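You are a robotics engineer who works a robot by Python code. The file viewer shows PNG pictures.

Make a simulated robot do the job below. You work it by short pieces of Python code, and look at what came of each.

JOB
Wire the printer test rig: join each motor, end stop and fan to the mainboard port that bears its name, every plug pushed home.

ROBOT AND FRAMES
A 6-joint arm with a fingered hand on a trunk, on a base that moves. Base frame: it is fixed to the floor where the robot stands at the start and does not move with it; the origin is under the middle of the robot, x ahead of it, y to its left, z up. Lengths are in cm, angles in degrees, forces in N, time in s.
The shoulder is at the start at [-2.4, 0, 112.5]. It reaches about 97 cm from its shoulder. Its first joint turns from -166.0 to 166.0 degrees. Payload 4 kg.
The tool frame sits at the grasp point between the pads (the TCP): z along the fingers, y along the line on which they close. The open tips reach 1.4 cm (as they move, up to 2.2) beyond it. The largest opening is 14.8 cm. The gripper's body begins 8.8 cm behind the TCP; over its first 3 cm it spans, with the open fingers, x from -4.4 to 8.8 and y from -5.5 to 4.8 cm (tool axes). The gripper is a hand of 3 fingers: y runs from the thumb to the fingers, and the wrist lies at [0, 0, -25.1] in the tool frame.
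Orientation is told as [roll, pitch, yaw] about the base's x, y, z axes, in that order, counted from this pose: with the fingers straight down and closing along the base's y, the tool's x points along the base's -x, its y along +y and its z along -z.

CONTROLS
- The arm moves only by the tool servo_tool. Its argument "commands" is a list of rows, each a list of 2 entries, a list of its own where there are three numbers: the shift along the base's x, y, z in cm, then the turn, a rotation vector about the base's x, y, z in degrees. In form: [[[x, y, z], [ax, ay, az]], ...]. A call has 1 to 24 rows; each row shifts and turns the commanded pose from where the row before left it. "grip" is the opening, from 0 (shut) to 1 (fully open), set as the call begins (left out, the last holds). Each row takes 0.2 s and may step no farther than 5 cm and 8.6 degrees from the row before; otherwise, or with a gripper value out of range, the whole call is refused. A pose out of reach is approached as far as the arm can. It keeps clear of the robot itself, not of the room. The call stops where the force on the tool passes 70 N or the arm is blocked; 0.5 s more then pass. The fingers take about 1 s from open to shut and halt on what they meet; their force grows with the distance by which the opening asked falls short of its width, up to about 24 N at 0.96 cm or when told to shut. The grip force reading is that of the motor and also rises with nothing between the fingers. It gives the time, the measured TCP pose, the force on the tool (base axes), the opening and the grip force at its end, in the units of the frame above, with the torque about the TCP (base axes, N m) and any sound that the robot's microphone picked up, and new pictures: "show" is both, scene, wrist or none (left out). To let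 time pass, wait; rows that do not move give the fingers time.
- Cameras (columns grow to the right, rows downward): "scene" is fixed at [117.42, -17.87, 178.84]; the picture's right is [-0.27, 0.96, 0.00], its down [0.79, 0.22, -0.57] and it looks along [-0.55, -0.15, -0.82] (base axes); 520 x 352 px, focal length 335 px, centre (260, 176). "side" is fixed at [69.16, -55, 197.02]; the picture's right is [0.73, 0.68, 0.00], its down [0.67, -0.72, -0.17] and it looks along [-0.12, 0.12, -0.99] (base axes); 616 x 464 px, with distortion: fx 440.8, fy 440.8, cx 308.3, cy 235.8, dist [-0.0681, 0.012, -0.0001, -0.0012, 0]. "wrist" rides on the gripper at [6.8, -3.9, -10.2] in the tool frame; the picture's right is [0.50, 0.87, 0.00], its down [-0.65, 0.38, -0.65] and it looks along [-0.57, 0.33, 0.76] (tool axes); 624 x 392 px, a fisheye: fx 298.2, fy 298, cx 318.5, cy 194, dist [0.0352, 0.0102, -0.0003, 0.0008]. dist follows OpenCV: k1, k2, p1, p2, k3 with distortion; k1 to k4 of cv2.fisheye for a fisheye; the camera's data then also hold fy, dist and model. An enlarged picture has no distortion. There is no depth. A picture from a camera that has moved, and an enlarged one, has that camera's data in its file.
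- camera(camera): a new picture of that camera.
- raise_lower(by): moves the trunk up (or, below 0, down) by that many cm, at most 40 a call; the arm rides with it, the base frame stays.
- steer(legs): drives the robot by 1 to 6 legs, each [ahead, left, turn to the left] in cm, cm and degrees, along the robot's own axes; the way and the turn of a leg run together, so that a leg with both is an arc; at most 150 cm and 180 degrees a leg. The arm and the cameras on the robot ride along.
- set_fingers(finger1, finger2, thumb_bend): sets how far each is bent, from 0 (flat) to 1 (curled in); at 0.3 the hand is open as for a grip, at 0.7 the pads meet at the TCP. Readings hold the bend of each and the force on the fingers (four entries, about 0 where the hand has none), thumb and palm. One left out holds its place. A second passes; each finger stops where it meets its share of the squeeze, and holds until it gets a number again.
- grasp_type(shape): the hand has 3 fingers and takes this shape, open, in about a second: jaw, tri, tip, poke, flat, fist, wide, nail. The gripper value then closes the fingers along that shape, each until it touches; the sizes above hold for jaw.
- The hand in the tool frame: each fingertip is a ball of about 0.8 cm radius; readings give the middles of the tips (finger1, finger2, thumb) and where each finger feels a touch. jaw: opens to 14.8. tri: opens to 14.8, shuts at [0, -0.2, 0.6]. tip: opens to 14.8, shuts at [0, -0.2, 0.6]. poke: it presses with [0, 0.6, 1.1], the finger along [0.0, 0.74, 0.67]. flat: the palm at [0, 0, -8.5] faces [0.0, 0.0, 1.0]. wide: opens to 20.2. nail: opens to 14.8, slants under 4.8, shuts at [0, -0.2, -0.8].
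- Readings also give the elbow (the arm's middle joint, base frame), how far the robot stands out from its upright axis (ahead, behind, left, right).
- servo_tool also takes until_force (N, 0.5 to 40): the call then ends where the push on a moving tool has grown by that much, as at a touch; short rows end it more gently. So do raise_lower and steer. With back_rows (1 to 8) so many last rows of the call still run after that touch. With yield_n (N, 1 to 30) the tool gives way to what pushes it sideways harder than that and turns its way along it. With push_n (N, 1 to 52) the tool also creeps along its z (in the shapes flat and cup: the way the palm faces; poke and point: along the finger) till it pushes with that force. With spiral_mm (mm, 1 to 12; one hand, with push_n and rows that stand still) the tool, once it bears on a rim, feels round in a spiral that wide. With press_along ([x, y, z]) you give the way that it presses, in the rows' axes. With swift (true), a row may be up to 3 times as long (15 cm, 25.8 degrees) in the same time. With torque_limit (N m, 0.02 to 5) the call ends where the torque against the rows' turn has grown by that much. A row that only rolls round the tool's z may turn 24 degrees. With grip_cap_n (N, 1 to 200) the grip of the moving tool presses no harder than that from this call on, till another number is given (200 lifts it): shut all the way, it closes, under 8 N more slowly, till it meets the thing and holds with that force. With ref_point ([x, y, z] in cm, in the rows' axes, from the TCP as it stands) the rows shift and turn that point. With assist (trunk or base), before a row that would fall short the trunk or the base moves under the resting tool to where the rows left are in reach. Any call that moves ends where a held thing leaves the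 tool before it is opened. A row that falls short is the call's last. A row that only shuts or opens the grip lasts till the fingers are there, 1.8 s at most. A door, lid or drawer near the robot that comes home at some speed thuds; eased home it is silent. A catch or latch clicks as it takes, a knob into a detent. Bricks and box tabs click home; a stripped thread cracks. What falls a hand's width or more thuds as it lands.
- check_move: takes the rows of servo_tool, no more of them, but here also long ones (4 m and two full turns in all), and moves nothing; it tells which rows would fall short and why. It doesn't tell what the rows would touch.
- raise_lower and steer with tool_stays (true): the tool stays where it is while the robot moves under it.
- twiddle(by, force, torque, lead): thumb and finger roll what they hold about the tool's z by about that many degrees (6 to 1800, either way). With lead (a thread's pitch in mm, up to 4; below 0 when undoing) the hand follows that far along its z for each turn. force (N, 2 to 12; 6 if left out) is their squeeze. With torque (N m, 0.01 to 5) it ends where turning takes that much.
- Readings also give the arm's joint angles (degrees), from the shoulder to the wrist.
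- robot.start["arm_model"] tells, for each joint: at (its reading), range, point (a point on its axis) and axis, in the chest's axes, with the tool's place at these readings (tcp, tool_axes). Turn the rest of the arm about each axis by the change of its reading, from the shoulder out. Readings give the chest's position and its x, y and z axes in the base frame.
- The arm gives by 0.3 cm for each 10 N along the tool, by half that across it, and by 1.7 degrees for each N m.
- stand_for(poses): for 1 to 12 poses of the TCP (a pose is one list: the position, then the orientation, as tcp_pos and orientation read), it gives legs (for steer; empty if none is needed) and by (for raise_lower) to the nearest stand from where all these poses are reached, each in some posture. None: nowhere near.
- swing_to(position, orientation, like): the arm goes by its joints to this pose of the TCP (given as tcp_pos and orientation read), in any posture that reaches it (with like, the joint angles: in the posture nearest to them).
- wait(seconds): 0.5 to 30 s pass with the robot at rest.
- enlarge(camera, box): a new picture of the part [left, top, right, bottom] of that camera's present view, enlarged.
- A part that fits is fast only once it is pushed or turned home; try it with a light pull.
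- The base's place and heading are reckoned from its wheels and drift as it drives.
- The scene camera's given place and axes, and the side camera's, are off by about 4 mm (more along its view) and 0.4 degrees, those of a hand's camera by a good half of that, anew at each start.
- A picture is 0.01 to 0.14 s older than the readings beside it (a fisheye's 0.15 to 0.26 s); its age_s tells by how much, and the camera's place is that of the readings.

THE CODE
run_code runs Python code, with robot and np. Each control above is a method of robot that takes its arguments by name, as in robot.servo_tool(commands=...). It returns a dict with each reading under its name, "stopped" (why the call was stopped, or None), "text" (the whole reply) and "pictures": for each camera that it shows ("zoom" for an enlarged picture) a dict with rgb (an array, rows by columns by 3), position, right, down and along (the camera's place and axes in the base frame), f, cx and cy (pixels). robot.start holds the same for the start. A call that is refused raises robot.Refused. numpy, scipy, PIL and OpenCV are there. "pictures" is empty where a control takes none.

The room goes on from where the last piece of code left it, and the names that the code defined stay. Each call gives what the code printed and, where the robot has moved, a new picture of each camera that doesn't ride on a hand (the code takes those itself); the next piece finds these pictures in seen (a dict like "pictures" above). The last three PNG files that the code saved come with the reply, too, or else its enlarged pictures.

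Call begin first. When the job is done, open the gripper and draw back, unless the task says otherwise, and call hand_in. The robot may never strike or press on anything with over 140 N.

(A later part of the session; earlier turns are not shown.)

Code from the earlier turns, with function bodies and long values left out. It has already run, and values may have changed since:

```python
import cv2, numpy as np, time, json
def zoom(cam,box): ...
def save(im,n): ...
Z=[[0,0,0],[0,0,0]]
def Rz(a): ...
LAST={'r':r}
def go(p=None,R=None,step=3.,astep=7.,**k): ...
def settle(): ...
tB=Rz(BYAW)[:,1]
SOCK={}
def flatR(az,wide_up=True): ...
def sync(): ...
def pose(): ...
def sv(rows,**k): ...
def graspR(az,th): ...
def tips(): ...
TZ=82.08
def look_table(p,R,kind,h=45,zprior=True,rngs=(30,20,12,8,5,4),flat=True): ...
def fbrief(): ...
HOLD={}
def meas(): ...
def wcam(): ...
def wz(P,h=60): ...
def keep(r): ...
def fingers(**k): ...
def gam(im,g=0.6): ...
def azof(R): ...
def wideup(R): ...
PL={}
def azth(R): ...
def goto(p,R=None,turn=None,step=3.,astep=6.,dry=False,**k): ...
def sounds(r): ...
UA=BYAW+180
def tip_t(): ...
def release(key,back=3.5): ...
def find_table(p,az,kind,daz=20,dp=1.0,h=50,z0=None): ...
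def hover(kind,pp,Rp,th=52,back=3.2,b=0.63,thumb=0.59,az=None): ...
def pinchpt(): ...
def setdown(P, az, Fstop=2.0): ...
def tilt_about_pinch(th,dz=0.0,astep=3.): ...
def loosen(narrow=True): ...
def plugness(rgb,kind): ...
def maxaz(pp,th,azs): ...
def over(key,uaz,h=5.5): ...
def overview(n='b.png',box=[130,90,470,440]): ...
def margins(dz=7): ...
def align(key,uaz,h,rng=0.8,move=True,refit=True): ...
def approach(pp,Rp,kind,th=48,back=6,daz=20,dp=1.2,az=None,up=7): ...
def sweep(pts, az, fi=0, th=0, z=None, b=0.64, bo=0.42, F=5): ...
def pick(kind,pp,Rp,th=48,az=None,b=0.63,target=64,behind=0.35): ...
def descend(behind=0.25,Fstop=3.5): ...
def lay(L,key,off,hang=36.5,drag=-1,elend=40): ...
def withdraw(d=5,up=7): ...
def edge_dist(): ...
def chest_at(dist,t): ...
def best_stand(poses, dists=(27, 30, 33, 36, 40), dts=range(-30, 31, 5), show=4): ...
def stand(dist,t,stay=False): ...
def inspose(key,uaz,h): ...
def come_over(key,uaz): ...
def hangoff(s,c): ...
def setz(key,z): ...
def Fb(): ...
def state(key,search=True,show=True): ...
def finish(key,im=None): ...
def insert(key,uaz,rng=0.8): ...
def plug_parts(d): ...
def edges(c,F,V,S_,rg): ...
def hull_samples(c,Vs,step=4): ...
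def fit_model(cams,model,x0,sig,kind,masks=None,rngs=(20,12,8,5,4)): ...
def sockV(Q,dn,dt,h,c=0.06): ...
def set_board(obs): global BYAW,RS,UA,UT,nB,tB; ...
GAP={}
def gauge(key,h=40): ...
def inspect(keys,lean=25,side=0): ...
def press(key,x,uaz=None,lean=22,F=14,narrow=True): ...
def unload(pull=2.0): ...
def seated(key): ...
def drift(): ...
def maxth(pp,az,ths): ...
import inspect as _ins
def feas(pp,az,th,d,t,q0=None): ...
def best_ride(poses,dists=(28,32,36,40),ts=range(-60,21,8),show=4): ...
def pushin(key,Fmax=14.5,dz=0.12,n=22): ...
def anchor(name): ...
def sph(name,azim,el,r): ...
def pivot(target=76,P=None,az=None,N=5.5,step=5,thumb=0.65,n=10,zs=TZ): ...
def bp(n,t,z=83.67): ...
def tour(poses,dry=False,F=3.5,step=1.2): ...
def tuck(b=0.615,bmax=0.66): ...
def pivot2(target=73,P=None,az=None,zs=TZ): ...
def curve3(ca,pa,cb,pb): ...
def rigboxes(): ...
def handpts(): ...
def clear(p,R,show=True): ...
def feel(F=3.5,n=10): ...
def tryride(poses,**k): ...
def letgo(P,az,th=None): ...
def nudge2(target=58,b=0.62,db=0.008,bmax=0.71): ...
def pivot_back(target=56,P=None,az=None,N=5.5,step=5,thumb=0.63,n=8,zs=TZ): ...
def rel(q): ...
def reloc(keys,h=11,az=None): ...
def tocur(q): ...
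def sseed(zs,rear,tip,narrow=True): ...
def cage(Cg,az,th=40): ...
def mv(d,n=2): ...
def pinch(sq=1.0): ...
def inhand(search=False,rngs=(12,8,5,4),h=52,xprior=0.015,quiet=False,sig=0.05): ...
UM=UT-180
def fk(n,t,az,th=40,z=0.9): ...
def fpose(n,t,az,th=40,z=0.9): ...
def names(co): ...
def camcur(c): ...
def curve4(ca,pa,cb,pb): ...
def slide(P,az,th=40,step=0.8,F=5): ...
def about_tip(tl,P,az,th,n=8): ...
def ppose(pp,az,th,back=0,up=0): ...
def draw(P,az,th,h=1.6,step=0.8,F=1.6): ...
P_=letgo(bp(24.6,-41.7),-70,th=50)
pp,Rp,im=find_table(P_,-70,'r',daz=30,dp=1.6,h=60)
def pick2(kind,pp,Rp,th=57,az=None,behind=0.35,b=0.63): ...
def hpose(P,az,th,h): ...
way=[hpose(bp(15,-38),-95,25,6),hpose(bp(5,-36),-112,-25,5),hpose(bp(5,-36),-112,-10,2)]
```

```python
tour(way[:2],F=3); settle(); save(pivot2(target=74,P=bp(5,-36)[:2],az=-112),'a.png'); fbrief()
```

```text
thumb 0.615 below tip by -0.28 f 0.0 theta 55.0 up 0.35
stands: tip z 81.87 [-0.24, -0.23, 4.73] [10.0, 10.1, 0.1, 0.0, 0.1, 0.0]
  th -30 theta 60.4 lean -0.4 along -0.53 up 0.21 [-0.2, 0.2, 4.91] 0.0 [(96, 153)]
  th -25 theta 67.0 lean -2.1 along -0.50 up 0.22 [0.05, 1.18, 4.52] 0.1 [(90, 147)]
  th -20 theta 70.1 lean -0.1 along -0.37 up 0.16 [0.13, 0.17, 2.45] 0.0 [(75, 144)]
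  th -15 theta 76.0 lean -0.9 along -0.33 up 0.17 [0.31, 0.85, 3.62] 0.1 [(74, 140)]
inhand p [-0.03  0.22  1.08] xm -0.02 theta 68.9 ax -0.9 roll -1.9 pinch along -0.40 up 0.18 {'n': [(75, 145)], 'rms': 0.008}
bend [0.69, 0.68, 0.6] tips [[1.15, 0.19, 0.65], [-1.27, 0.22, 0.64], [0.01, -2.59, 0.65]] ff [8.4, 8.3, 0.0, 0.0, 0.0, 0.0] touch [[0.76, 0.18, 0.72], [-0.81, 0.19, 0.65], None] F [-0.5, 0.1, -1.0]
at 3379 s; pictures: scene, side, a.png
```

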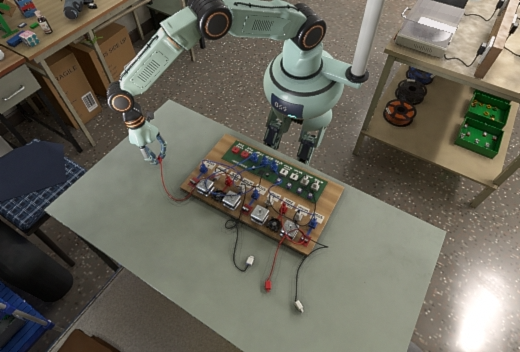

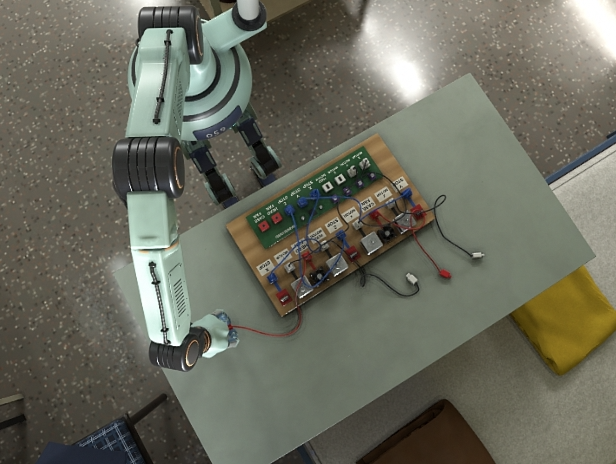

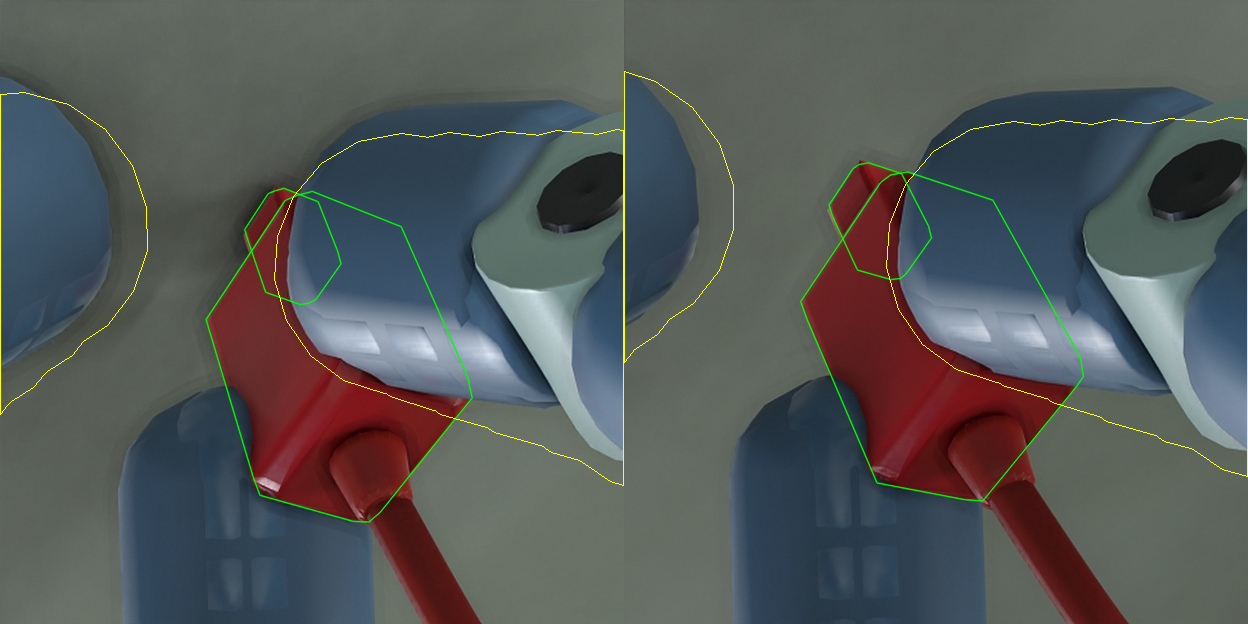

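```python
Rr=graspR(-110,-21)
way=[(sph('HF',-100,22,28),Rr),(sph('HF',-115,45,24),Rr),(sph('HF',-165,55,21),Rr)]
tour(way,dry=True); tour(way,F=2.5); settle(); save(inhand(),'a.png'); fbrief(); save(zoom('scene',[160,110,290,230])['rgb'],'c.png'); overview('b.png',[210,170,400,330])
```

```text
[ 54. -74.  99.] [  32.   46.    0.   62.   23.   78. -127.] 37 4 0.0
[ 52. -64. 105.] [  28.   27.    0.   86.   24.   72. -125.] 39 6 0.0
[ 47. -52. 105.] [  20.   11.    0.  111.   26.   61. -123.] 36 6 0.0
inhand p [-0.02  0.2   1.07] xm -0.00 theta 66.5 ax -1.0 roll -3.2 pinch along -0.39 up 0.21 {'n': [(78, 146)], 'rms': 0.011}
bend [0.69, 0.68, 0.6] tips [[1.15, 0.19, 0.65], [-1.18, 0.13, 0.59], [0.01, -2.59, 0.65]] ff [8.1, 8.2, 0.0, 0.1, 0.1, 0.0] touch [[0.75, 0.24, 0.71], [-0.75, 0.16, 0.65], None] F [0.1, 0.1, -0.3]
at 3396 s; pictures: scene, side, a.png, c.png, b.png
```

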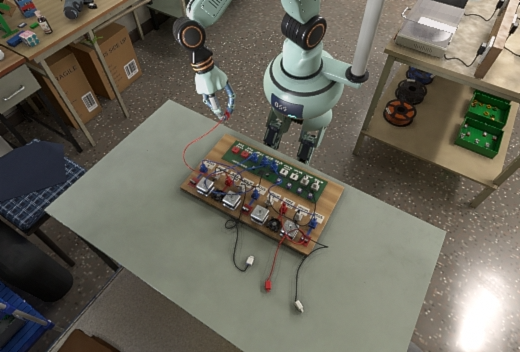

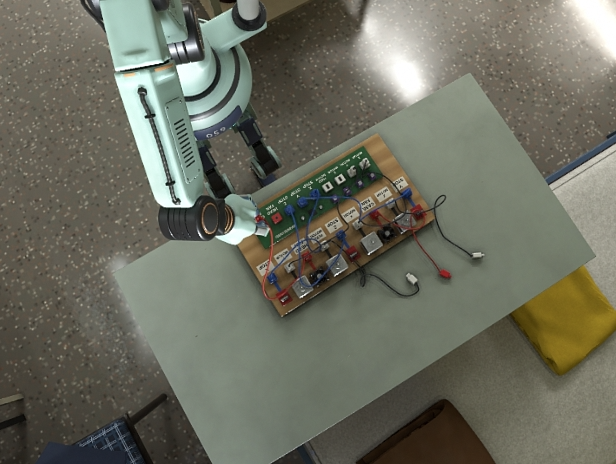

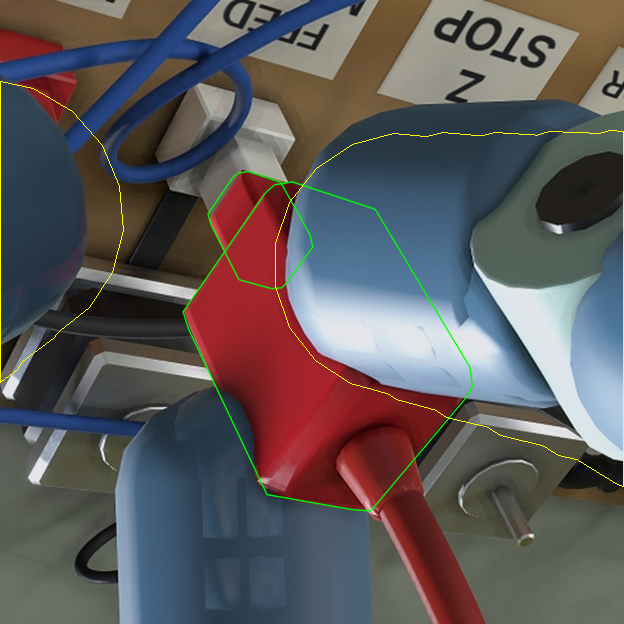

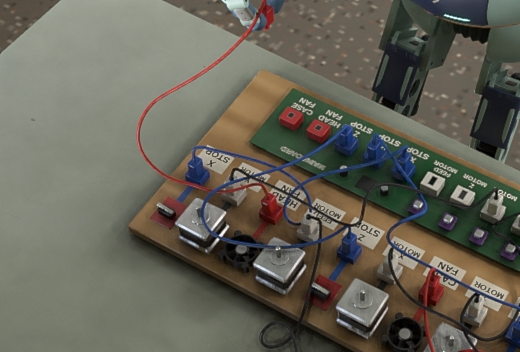

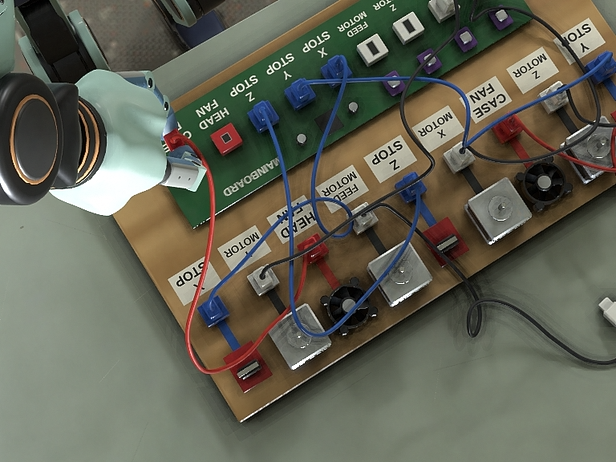

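```python
come_over('mHF',UM); im=align('mHF',UM,4,rng=1.6); save(im,'a.png'); save(gam(wz(SOCK['mHF'],130)['rgb'],0.8),'c.png')
```

```text
(np.float64(48.39044670682251), 30, -29.5, 30, 6, [14.0, 30.0, 0.0, 117.0, 38.0, 41.0, -140.0])
(np.float64(48.10492835372433), 27, -29.5, 25, 7, [15.0, 28.0, 0.0, 122.0, 40.0, 39.0, -144.0])
(np.float64(48.01935475187951), 33, -29.5, 36, 6, [13.0, 33.0, 0.0, 111.0, 36.0, 43.0, -136.0])
(np.float64(47.94462463069407), 30, -24.5, 30, 6, [20.0, 32.0, 0.0, 113.0, 35.0, 44.0, -142.0])
base [8.51, -33.37, -18.0] None
stand [ 30.2 -29.7]
t 3400.9 p [46.33, -46.65, 94.09] o [23.4, 1.0, -14.6] F [0.1, 0.4, -0.5] T [-0.03, 0.02, -0.01] w 1.53 ff 7.8 q [14.3, 22.2, 0.0, 115.9, 32.7, 48.2, -132.4]   []
descent ends [  13.94   30.92    0.    116.5    38.55   40.41 -140.09] margin 30 jump 1 err 0.001
inhand p [-0.    0.18  1.04] xm 0.01 theta 66.6 ax -0.6 roll -2.2 pinch along -0.38 up 0.19 {'n': [(77, 145)], 'rms': 0.01}
slot [ 46.48 -46.08  85.8 ] 0.91 moved [ 0.05 -0.25] tip-slot n,t,z [-0.04  0.11  5.51] axis [-0.01  0.   -1.  ]
at 3402 s; pictures: scene, side, a.png, c.png
```

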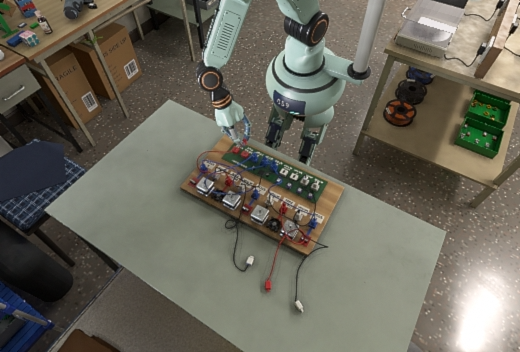

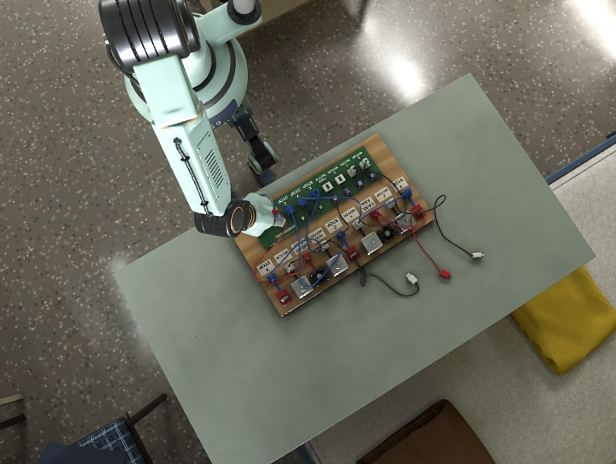

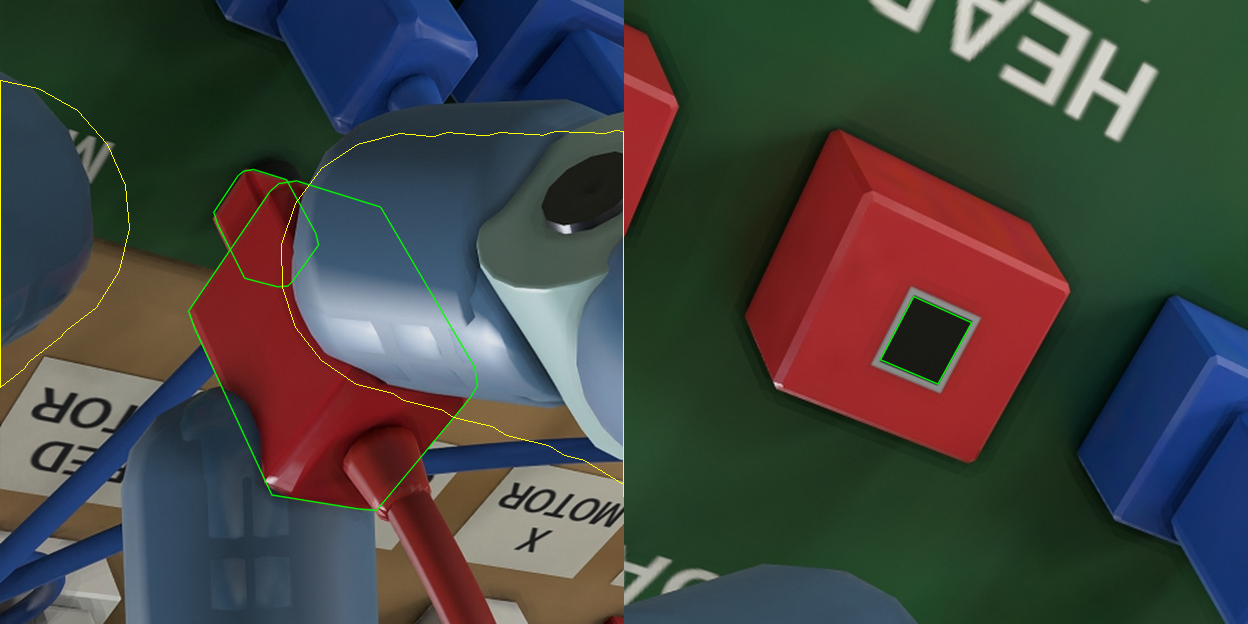

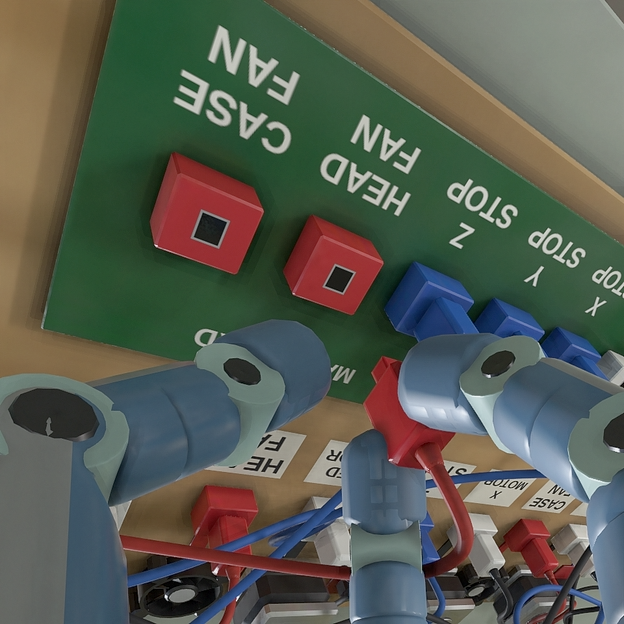

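```python
fingers(thumb_bend=0.607); sv([Z]);sv([Z]);sv([Z])
im1=align('mHF',UM,2.4); im2=align('mHF',UM,0.35); print(Fb())
fingers(thumb_bend=0.625); fingers(thumb_bend=0.635); settle(); im,tilt,e=state('mHF',search=False); fbrief(); print([(rel(x),round(x[2],2)) for x in tips()], rel(SOCK['mHF']), rel(SOCK['mCF']))
save(np.hstack([im,gam(wz(SOCK['mHF'],70)['rgb'],0.8)]),'a.png')
```

```text
inhand p [-0.02  0.19  1.06] xm -0.00 theta 66.4 ax -0.8 roll -2.4 pinch along -0.39 up 0.20 {'n': [(77, 145)], 'rms': 0.009}
slot [ 46.49 -46.    85.8 ] 0.88 moved [0.01 0.08] tip-slot n,t,z [ 0.   -0.04  4.01] axis [ 0.   -0.01 -1.  ]
inhand p [-0.01  0.18  1.06] xm 0.00 theta 66.5 ax -0.8 roll -2.3 pinch along -0.39 up 0.20 {'n': [(78, 145)], 'rms': 0.01}
slot [ 46.48 -46.03  85.8 ] 0.91 moved [-0.01 -0.03] tip-slot n,t,z [-0.01  0.1   2.32] axis [ 0.  0. -1.]
[ 0.09  0.3  -0.04]
  tilt n,t [1. 1.] tip [-0.06 -0.04  0.37] pinch along -0.39 up 0.21 F [ 0.2  -0.06 -0.02] [(68, 147)]
bend [0.69, 0.68, 0.63] tips [[1.15, 0.19, 0.65], [-1.18, 0.13, 0.59], [-0.08, -2.1, 0.56]] ff [8.1, 8.2, 0.0, 0.0, 0.1, 0.0] touch [[0.87, 0.18, 0.71], [-0.8, 0.25, 0.54], None] F [-0.2, -0.5, 0.4]
[(array([-13.7, -11.9]), np.float64(88.52)), (array([-11.4, -11.9]), np.float64(88.51)), (array([-12.4, -14. ]), np.float64(87.67))] [-12.5 -11.6] [-12.5 -15.5]
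at 3411 s; pictures: scene, side, a.png
```

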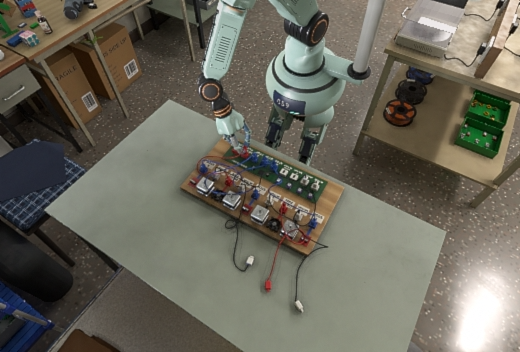

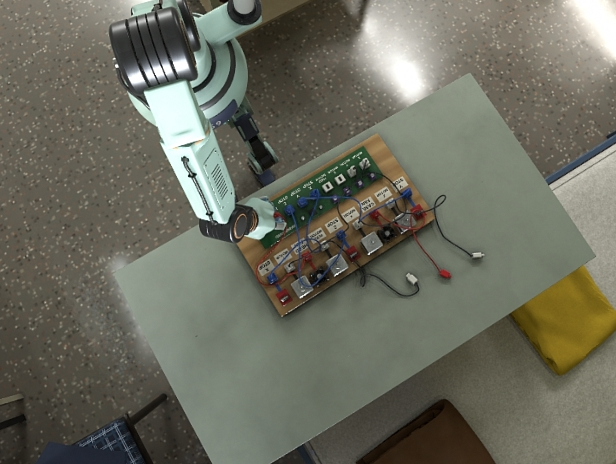

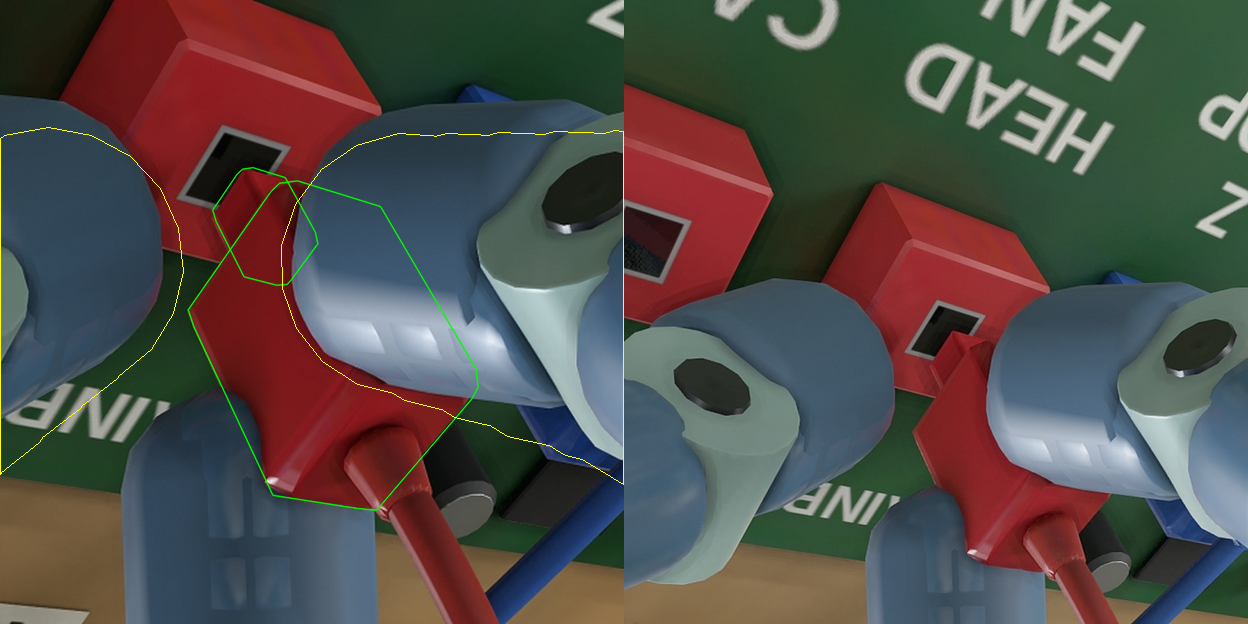

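```python
fingers(thumb_bend=0.649); settle(); im,tilt,e=state('mHF',search=False); print([(rel(x),round(x[2],2)) for x in tips()],LAST['r']['finger forces'])
if abs(tilt).max()<4 and np.linalg.norm(e[:2])<0.12: finish('mHF')
else: save(im,'a.png')
```

```text
tilt n,t [1. 1.] tip [-0.06 -0.04  0.38] pinch along -0.39 up 0.21 F [-0.17 -0.48  0.07] [(56, 147)]
[(array([-13.7, -11.9]), np.float64(88.52)), (array([-11.4, -11.9]), np.float64(88.51)), (array([-12.5, -13.7]), np.float64(87.65))] [8.1, 8.1, 0.0, 0.0, 0.0, 0.0]
0.33:0.0(0.1,0.3) 0.13:0.1(-0.2,0.1) -0.10:0.1(0.5,-0.3) -0.00:0.5(-0.1,-0.3) -0.19:0.8(0.3,-0.0) -0.18:2.7(0.7,0.4) -0.20:4.0(0.1,-0.2) -0.24:5.3(0.6,0.1)[-1,-3 d-0.14] -0.31:6.3(0.3,0.1)[-1,-6 d-0.32] -0.35:7.5(0.9,-0.1)[-2,-6 d-0.33] -0.52:7.6(-0.6,-0.0)[-2,-4 d-0.41] -0.42:8.6(0.3,-0.3)[-2,-3 d-0.41] -0.61:9.1(-0.4,-0.0)[-2,-5 d-0.39] -0.52:8.8(0.5,-0.3)[-2,-4 d-0.39] -0.60:9.0(-1.0,-0.9)[3,-3 d-0.60] -0.51:9.0(0.5,-0.5)[6,-2 d-0.42] -0.49:9.8(0.0,0.2)[5,-3 d-0.44] -0.53:9.9(-0.5,0.5)T5[3,-4 d-0.37] -0.45:13.6(0.8,0.8)T6[4,-7 d-0.37] -0.32:14.5(-0.3,-0.3)T6[3,-6 d-0.42] -0.39:16.7(-0.7,-1.4)T7[3,-4 d-0.47] -0.49:20.8(0.3,0.7)T8[3,-5 d-0.46]
  tilt n,t [ 3. -5.] tip [-0.09  0.22 -0.49] pinch along 0.60 up 0.18 F [-0.48  0.95  3.97] [(72, 146)]
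NOT seated
at 3432 s; pictures: scene, side, a.png
```

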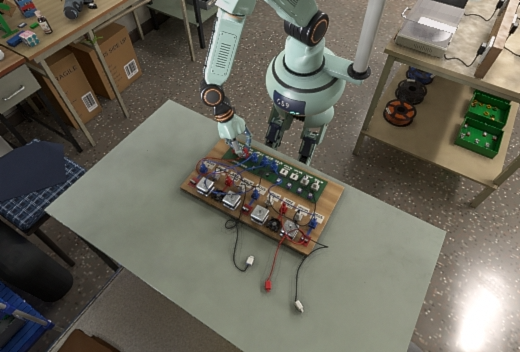

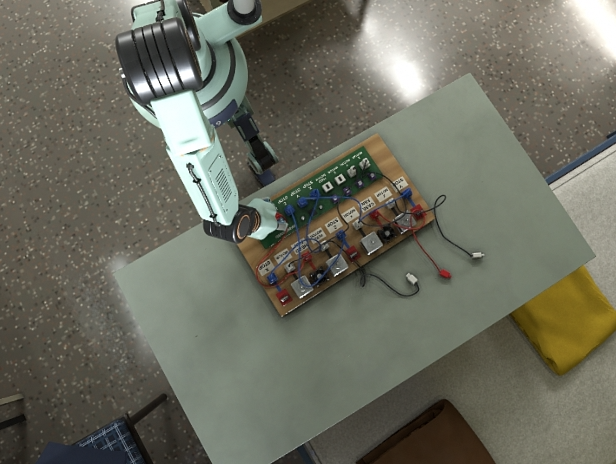

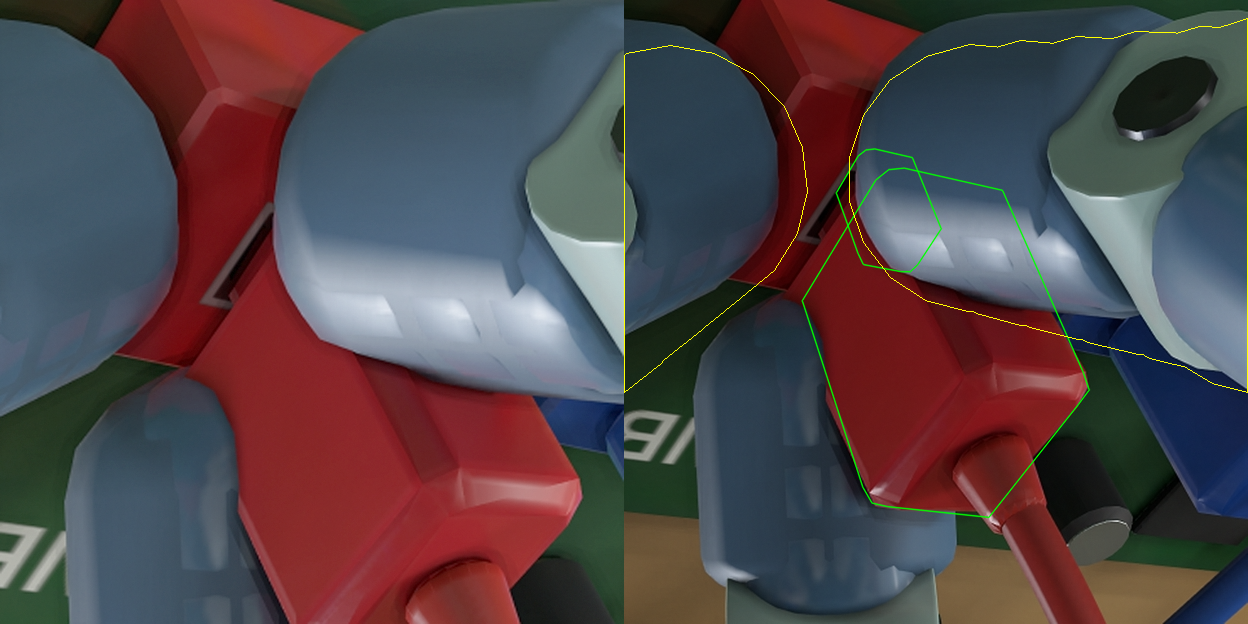

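```python
while Fb()[2]>1.0: mv(np.array([0,0,0.08]))
sync(); im0,tilt,e=state('mHF',search=False); p,R=meas(); PW=(p+R@HOLD['p'],R@HOLD['R']); al=(pinchpt()-HOLD['p'])@HOLD['R'][:,0]
fingers(finger1=0.648,finger2=0.648); fingers(finger1=0.635,finger2=0.635); settle(); fbrief(); print(Fb())
go(pose()[0]+[0,0,al+0.55],step=0.4); settle(); fbrief()
x,im=gauge('mHF'); save(np.hstack([im0,im]),'a.png')
```

```text
tilt n,t [ 2. -5.] tip [-0.08  0.24 -0.57] pinch along 0.54 up 0.21 F [-0.66  2.02  0.29] [(71, 145)]
bend [0.63, 0.64, 0.67] tips [[1.85, 1.04, 0.45], [-1.74, 1.04, 0.58], [0.0, -1.65, 0.77]] ff [0.0, 0.0, 0.1, 0.0, 3.0, 0.0] touch [None, None, [0.03, -1.17, 1.12]] F [-1.2, -3.3, 1.2]
[ 0.08 -3.32  0.67]
bend [0.63, 0.63, 0.67] tips [[1.85, 1.04, 0.45], [-1.74, 1.04, 0.58], [-0.04, -1.35, 0.53]] ff [0.0, 0.0, 0.0, 0.0, 0.1, 0.1] touch None F [-0.4, -0.1, -0.7]
mHF gap 0.08 tilt 2.8 2.7 shift [ 0.02  0.03 -0.15] [(211, 443)] 0.007
at 3439 s; pictures: scene, side, a.png
```

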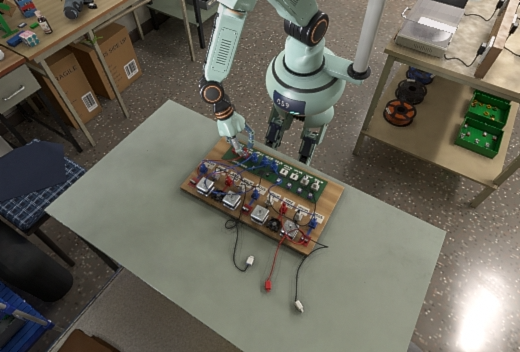

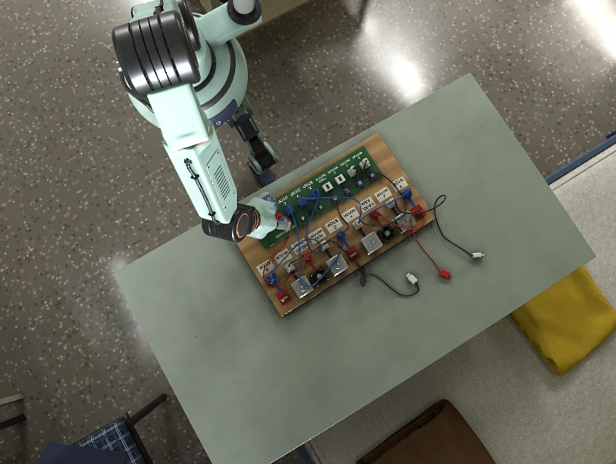

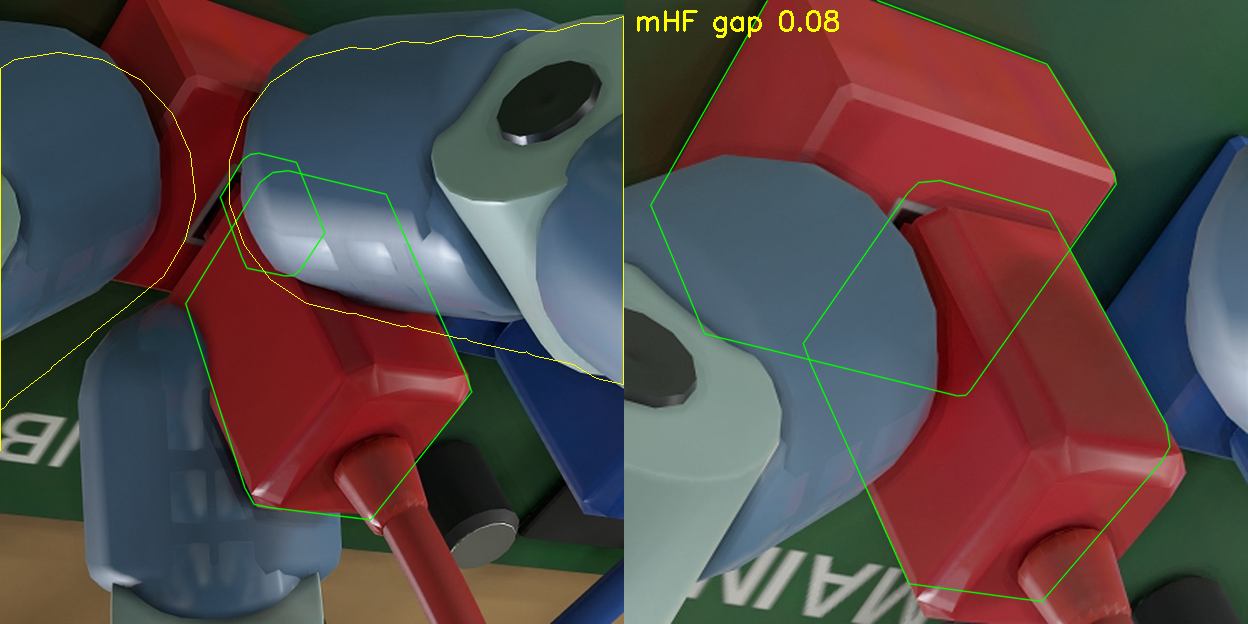

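```python
fingers(thumb_bend=0.632); fingers(finger1=0.642,finger2=0.642); fingers(finger1=0.74,finger2=0.74); fingers(finger1=1,finger2=1); settle(); fbrief()
wcam(); p,R=meas(); HOLD.update(p=R.T@(SOCK['mHF']+[0,0,1.1+0.35]-p),R=R.T@PW[1]); im,tilt,e=state('mHF',search=True); print([(rel(x),round(x[2],2)) for x in tips()]); save(im,'a.png')
```

```text
bend [0.69, 0.66, 0.63] tips [[1.15, 0.29, 0.48], [-1.55, 0.5, 0.61], [0.03, -2.09, 0.64]] ff [9.6, 9.4, 0.1, 0.0, 0.0, 0.1] touch [[0.61, 0.28, 0.55], [-1.04, 0.38, 0.62], None] F [0.8, 2.5, 3.9]
  tilt n,t [-0. -8.] tip [ 0.15  0.24 -0.67] pinch along -0.85 up -0.61 F [-0.65  2.27  3.32] [(48, 138)]
[(array([-13.8, -11.4]), np.float64(88.04)), (array([-11.1, -11. ]), np.float64(87.95)), (array([-12.6, -13.5]), np.float64(86.92))]
at 3443 s; pictures: scene, side, a.png
```

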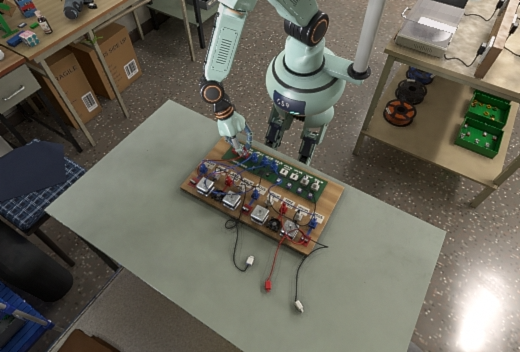

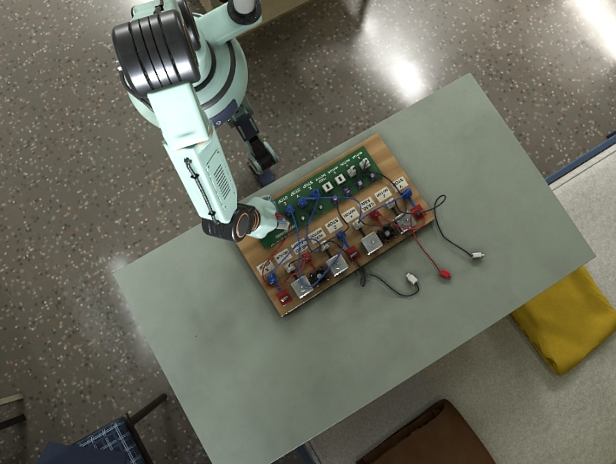

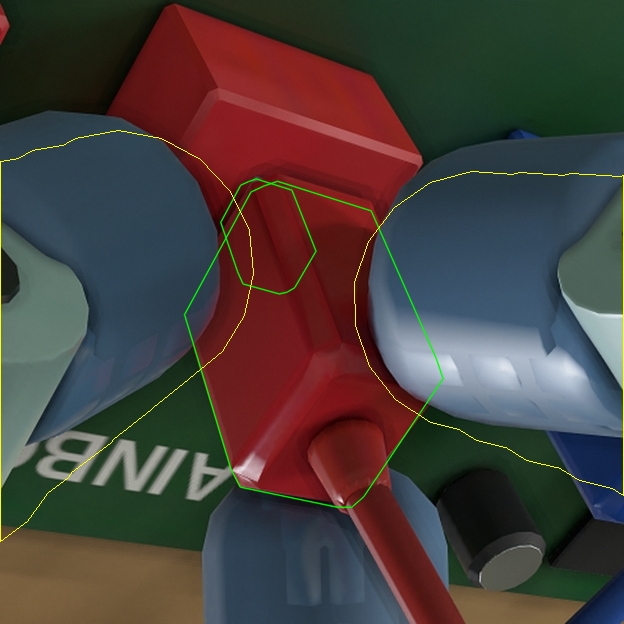

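```python
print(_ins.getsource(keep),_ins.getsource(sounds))
r=fingers(finger1=0.645,finger2=0.645); print(sounds(r)); r=fingers(finger1=0.63,finger2=0.63,thumb_bend=0.61); print(sounds(r)); sync()
R=pose()[1]; go(pose()[0]-R[:,2]*1.5-tB*0.3,step=0.5); settle(); x,im=gauge('mHF'); save(np.hstack([im,gam(wz(SOCK['mHF']+[0,0,0.5],40)['rgb'],0.8)]),'a.png')
```

```text
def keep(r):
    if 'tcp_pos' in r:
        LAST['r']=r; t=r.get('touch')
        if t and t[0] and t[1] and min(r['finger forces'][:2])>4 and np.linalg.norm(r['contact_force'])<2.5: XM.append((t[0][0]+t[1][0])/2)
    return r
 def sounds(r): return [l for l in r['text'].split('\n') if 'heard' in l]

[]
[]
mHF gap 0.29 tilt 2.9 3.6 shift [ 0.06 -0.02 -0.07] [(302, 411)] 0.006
at 3448 s; pictures: scene, side, a.png
```

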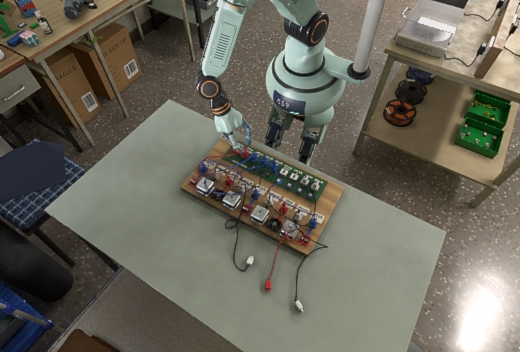

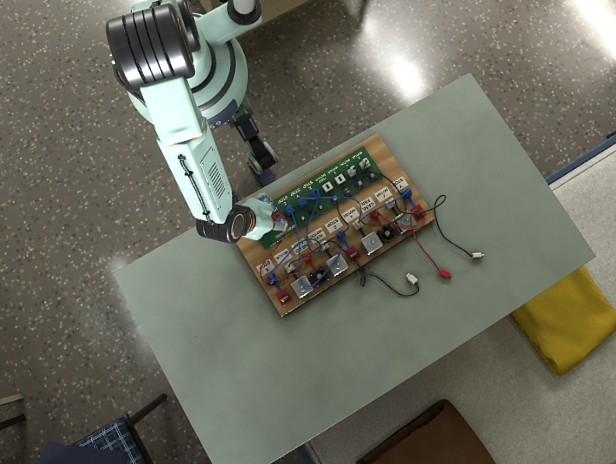

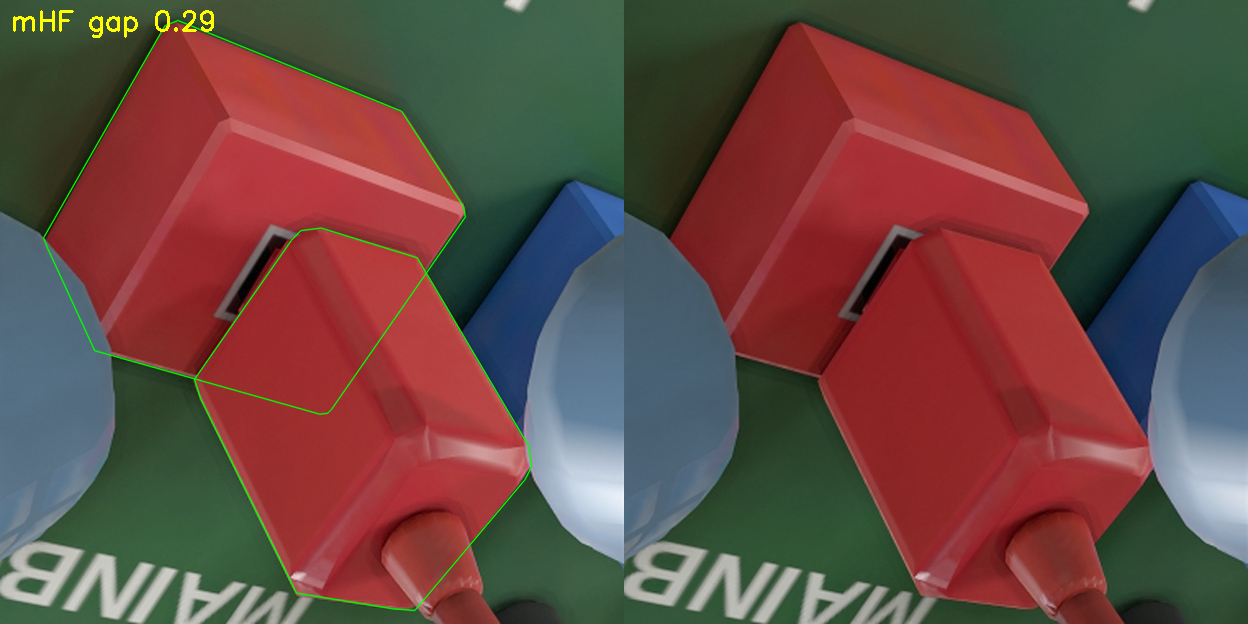

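```python
q=SOCK['mHF']+[x[0],x[1],0]; R=graspR(UM,-20); Pn=np.array([0,0.33,0.55]); tg=q+[0,0,1.7+0.29]-R@Pn
fingers(finger1=0.62,finger2=0.62,thumb_bend=0.625)
goto(tg,R,step=0.5,astep=3,until_force=3); settle(); print(Fb(),[(rel(x_),round(x_[2],2)) for x_ in tips()])
fingers(finger1=0.642,finger2=0.642); fingers(finger1=0.74,finger2=0.74); fingers(finger1=1,finger2=1); settle(); fbrief()
wcam(); p,R=meas(); HOLD.update(p=R.T@(q+[0,0,1.1+0.29]-p),R=R.T@PW[1]); im,tilt,e=state('mHF',search=True); print([(rel(x_),round(x_[2],2)) for x_ in tips()]); save(im,'a.png')
```

```text
[-0.06 -0.06 -0.07] [(array([-14.4, -10.8]), np.float64(88.17)), (array([-10.5, -10.8]), np.float64(88.17)), (array([-12.5, -14. ]), np.float64(86.9))]
bend [0.67, 0.67, 0.63] tips [[1.29, 0.4, 0.58], [-1.31, 0.39, 0.57], [0.06, -2.35, 0.65]] ff [9.7, 9.7, 0.0, 0.0, 0.0, 0.0] touch [[0.84, 0.39, 0.62], [-0.78, 0.46, 0.57], None] F [1.2, 1.9, 5.1]
  tilt n,t [ 2. -4.] tip [ 0.05  0.09 -0.63] pinch along -0.79 up -0.34 F [-0.05  1.81  5.32] [(56, 142)]
[(array([-13.7, -11.5]), np.float64(87.91)), (array([-11.1, -11.5]), np.float64(87.94)), (array([-12.5, -14. ]), np.float64(86.91))]
at 3453 s; pictures: scene, side, a.png
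```

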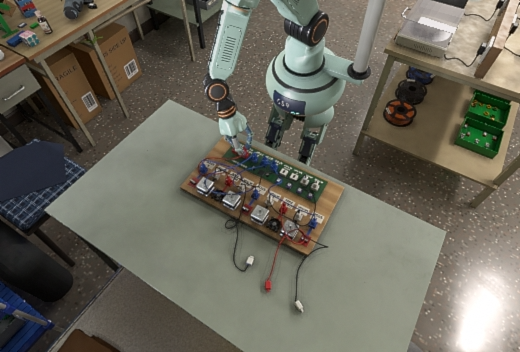

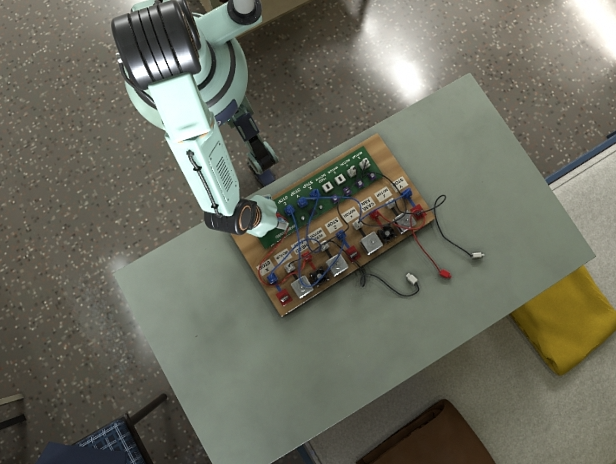

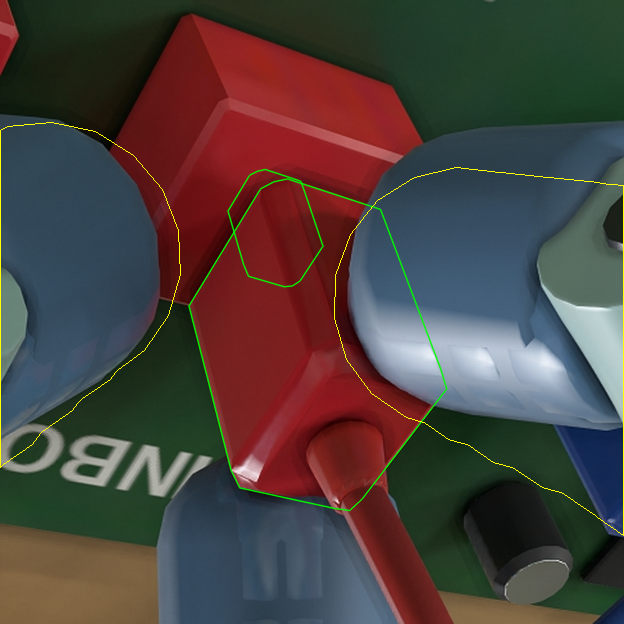

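```python
fingers(thumb_bend=0.645); settle(); mv(tB*0.05); finish('mHF')
```

```text
-0.69:5.6(-0.2,1.5)[3,-3 d-0.66] -0.66:7.3(-0.1,1.7)[3,-3 d-0.66] -0.82:7.2(0.2,1.7)['heard: snap'] -0.86:9.3(-0.7,2.3) -0.91:10.2(-0.5,2.5) -1.13:12.0(-0.9,3.1) -1.17:13.3(-0.8,1.9) -1.18:14.9(-0.9,1.7)
pull 9.6 6.3 2.1 0.5 -0.1 -0.1 -0.2 -1.8 -2.4
mHF gap 0.10 tilt 2.5 3.3 shift [-0.01 -0.02 -0.07] [(340, 353)] 0.008
seated mHF 15
at 3474 s; pictures: scene, side, a.png
```

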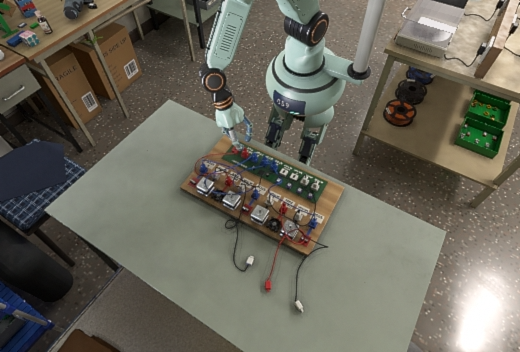

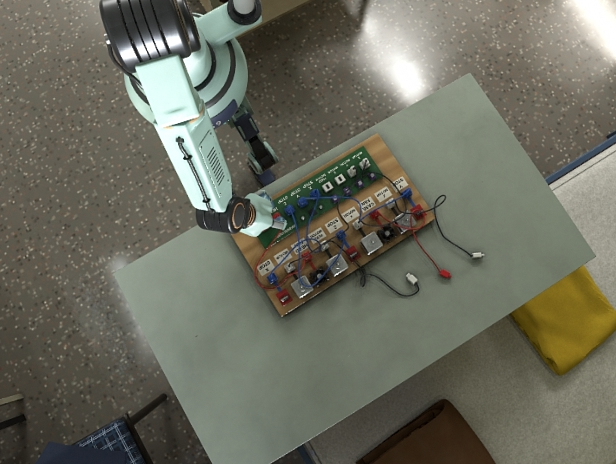

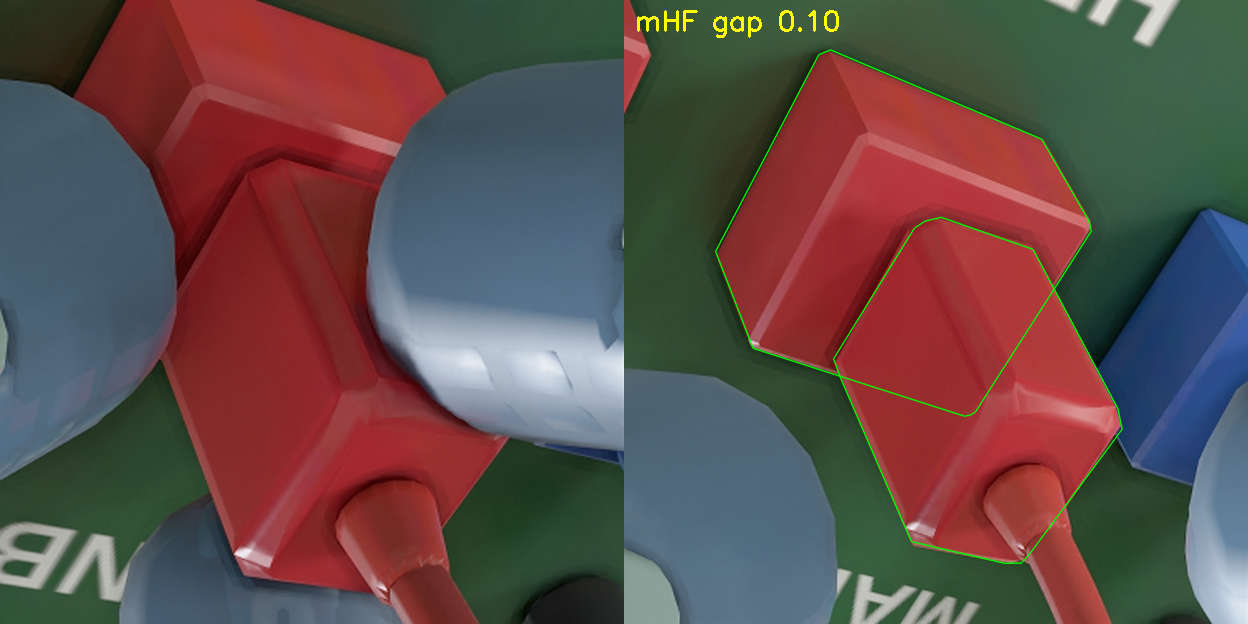

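```python
fingers(thumb_bend=0.58); withdraw(); save(zoom('scene',[170,110,290,220])['rgb'],'c.png'); print({k:round(v,2) for k,v in GAP.items()})
```

```text
{'dXS': np.float64(-0.13), 'dYM': np.float64(0.07), 'dHF': np.float64(-0.01), 'dFM': np.float64(0.02), 'dZS': np.float64(-0.14), 'dCF': np.float64(-0.03), 'dZM': np.float64(0.03), 'dYS': np.float64(-0.08), 'dXM': np.float64(0.01), 'mXM': np.float64(0.05), 'mYS': np.float64(0.04), 'mXS': np.float64(0.06), 'mZS': np.float64(0.03), 'mYM': np.float64(0.01), 'mHF': np.float64(0.1)}
at 3481 s; pictures: scene, side, c.png
```

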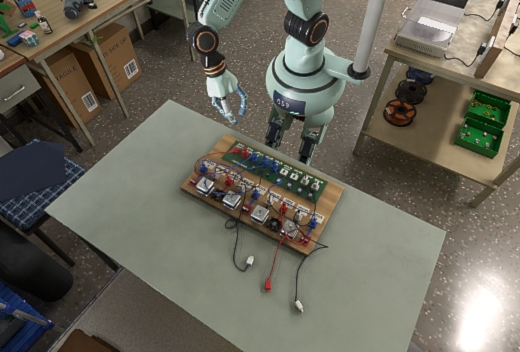

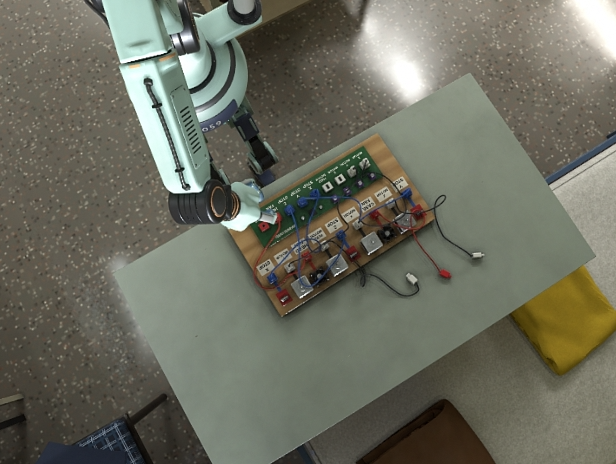

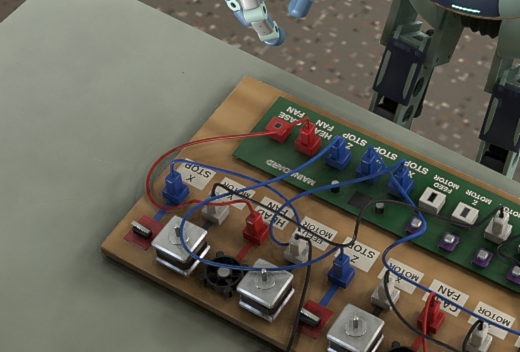

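```python
fingers(finger1=0.58,finger2=0.58,thumb_bend=0.56); R=graspR(UA,-25); tg=SOCK['mHF']+[0,0,3.2]-R[:,2]*4.0
print(goto(tg+[0,0,6],R,dry=True)); goto(tg+[0,0,6],R,until_force=4); inspect(['mHF'])
```

```text
[(0, [1.0, 1.0, 0.0, 142.0, 5.0, 5.0, -6.0], 5, 33, np.float64(0.002))]
Traceback (most recent call last):
  File "code292", line 2, in <module>
    print(goto(tg+[0,0,6],R,dry=True)); goto(tg+[0,0,6],R,until_force=4); inspect(['mHF'])
                                                                          ~~~~~~~^^^^^^^^^
  File "code94", line 29, in inspect
    R=graspR(UA+side,-lean); goto(SOCK[key]+[0,0,3.2]-R[:,2]*4.0,R,until_force=4); settle(); ims.append(gauge(key)[1])
                             ~~~~^^^^^^^^^^^^^^^^^^^^^^^^^^^^^^^^^^^^^^^^^^^^^^^^
  File "code50", line 45, in goto
    if np.linalg.norm(raw()[0]-p)>1.0 or ang(raw()[1],R)>3: raise Halt('fell short '+r['text'])
                                                            ^^^^^^^^^^^^^^^^^^^^^^^^^^^^^^^^^^^
Halt: fell short clock: 3486.5
tcp_pos: [45.04, -45.5, 96.39]
orientation: [24.9, 0.0, -107.9]
contact_force: [-0.9, 1.3, 1.0]
wrist_torque: [0.02, -0.01, -0.02]
gripper_width: 4.25
finger_force: 0.1
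shape: fingers
bend: [0.57, 0.57, 0.56]
finger forces: [0.0, 0.0, 0.0, 0.0, 0.1, 0.1]
fingertips: [[2.92, 1.65, 0.61], [-2.75, 1.57, 0.63], [-0.02, -3.38, 0.61]]
joint angles: [0.5, 4.5, 0.0, 142.2, 14.2, 1.0, -14.7]
elbow: [17.38, -36.24, 148.5]
out of reach, approached as far as the arm can: row 1 (row 1: the arm can't take that pose from this posture; short by 0.8 cm and 0.0 degrees)
joints allow a turn about the tool's z of: [300.0, -220.0]
trunk travel left (down, up): [-27.7, 4.0]
robot x, y, heading: [8.8, -33.58, -18.0]
stands out: [41.3, 27.7, 35.9, 26.0]
chest position: [3.74, -31.82, 113.12]
chest axes: [[0.9431, -0.3057, -0.1305], [0.3084, 0.9513, 0.0], [0.1241, -0.0402, 0.9914]]
stops so far: 1
at 3486 s; pictures: scene, side
```

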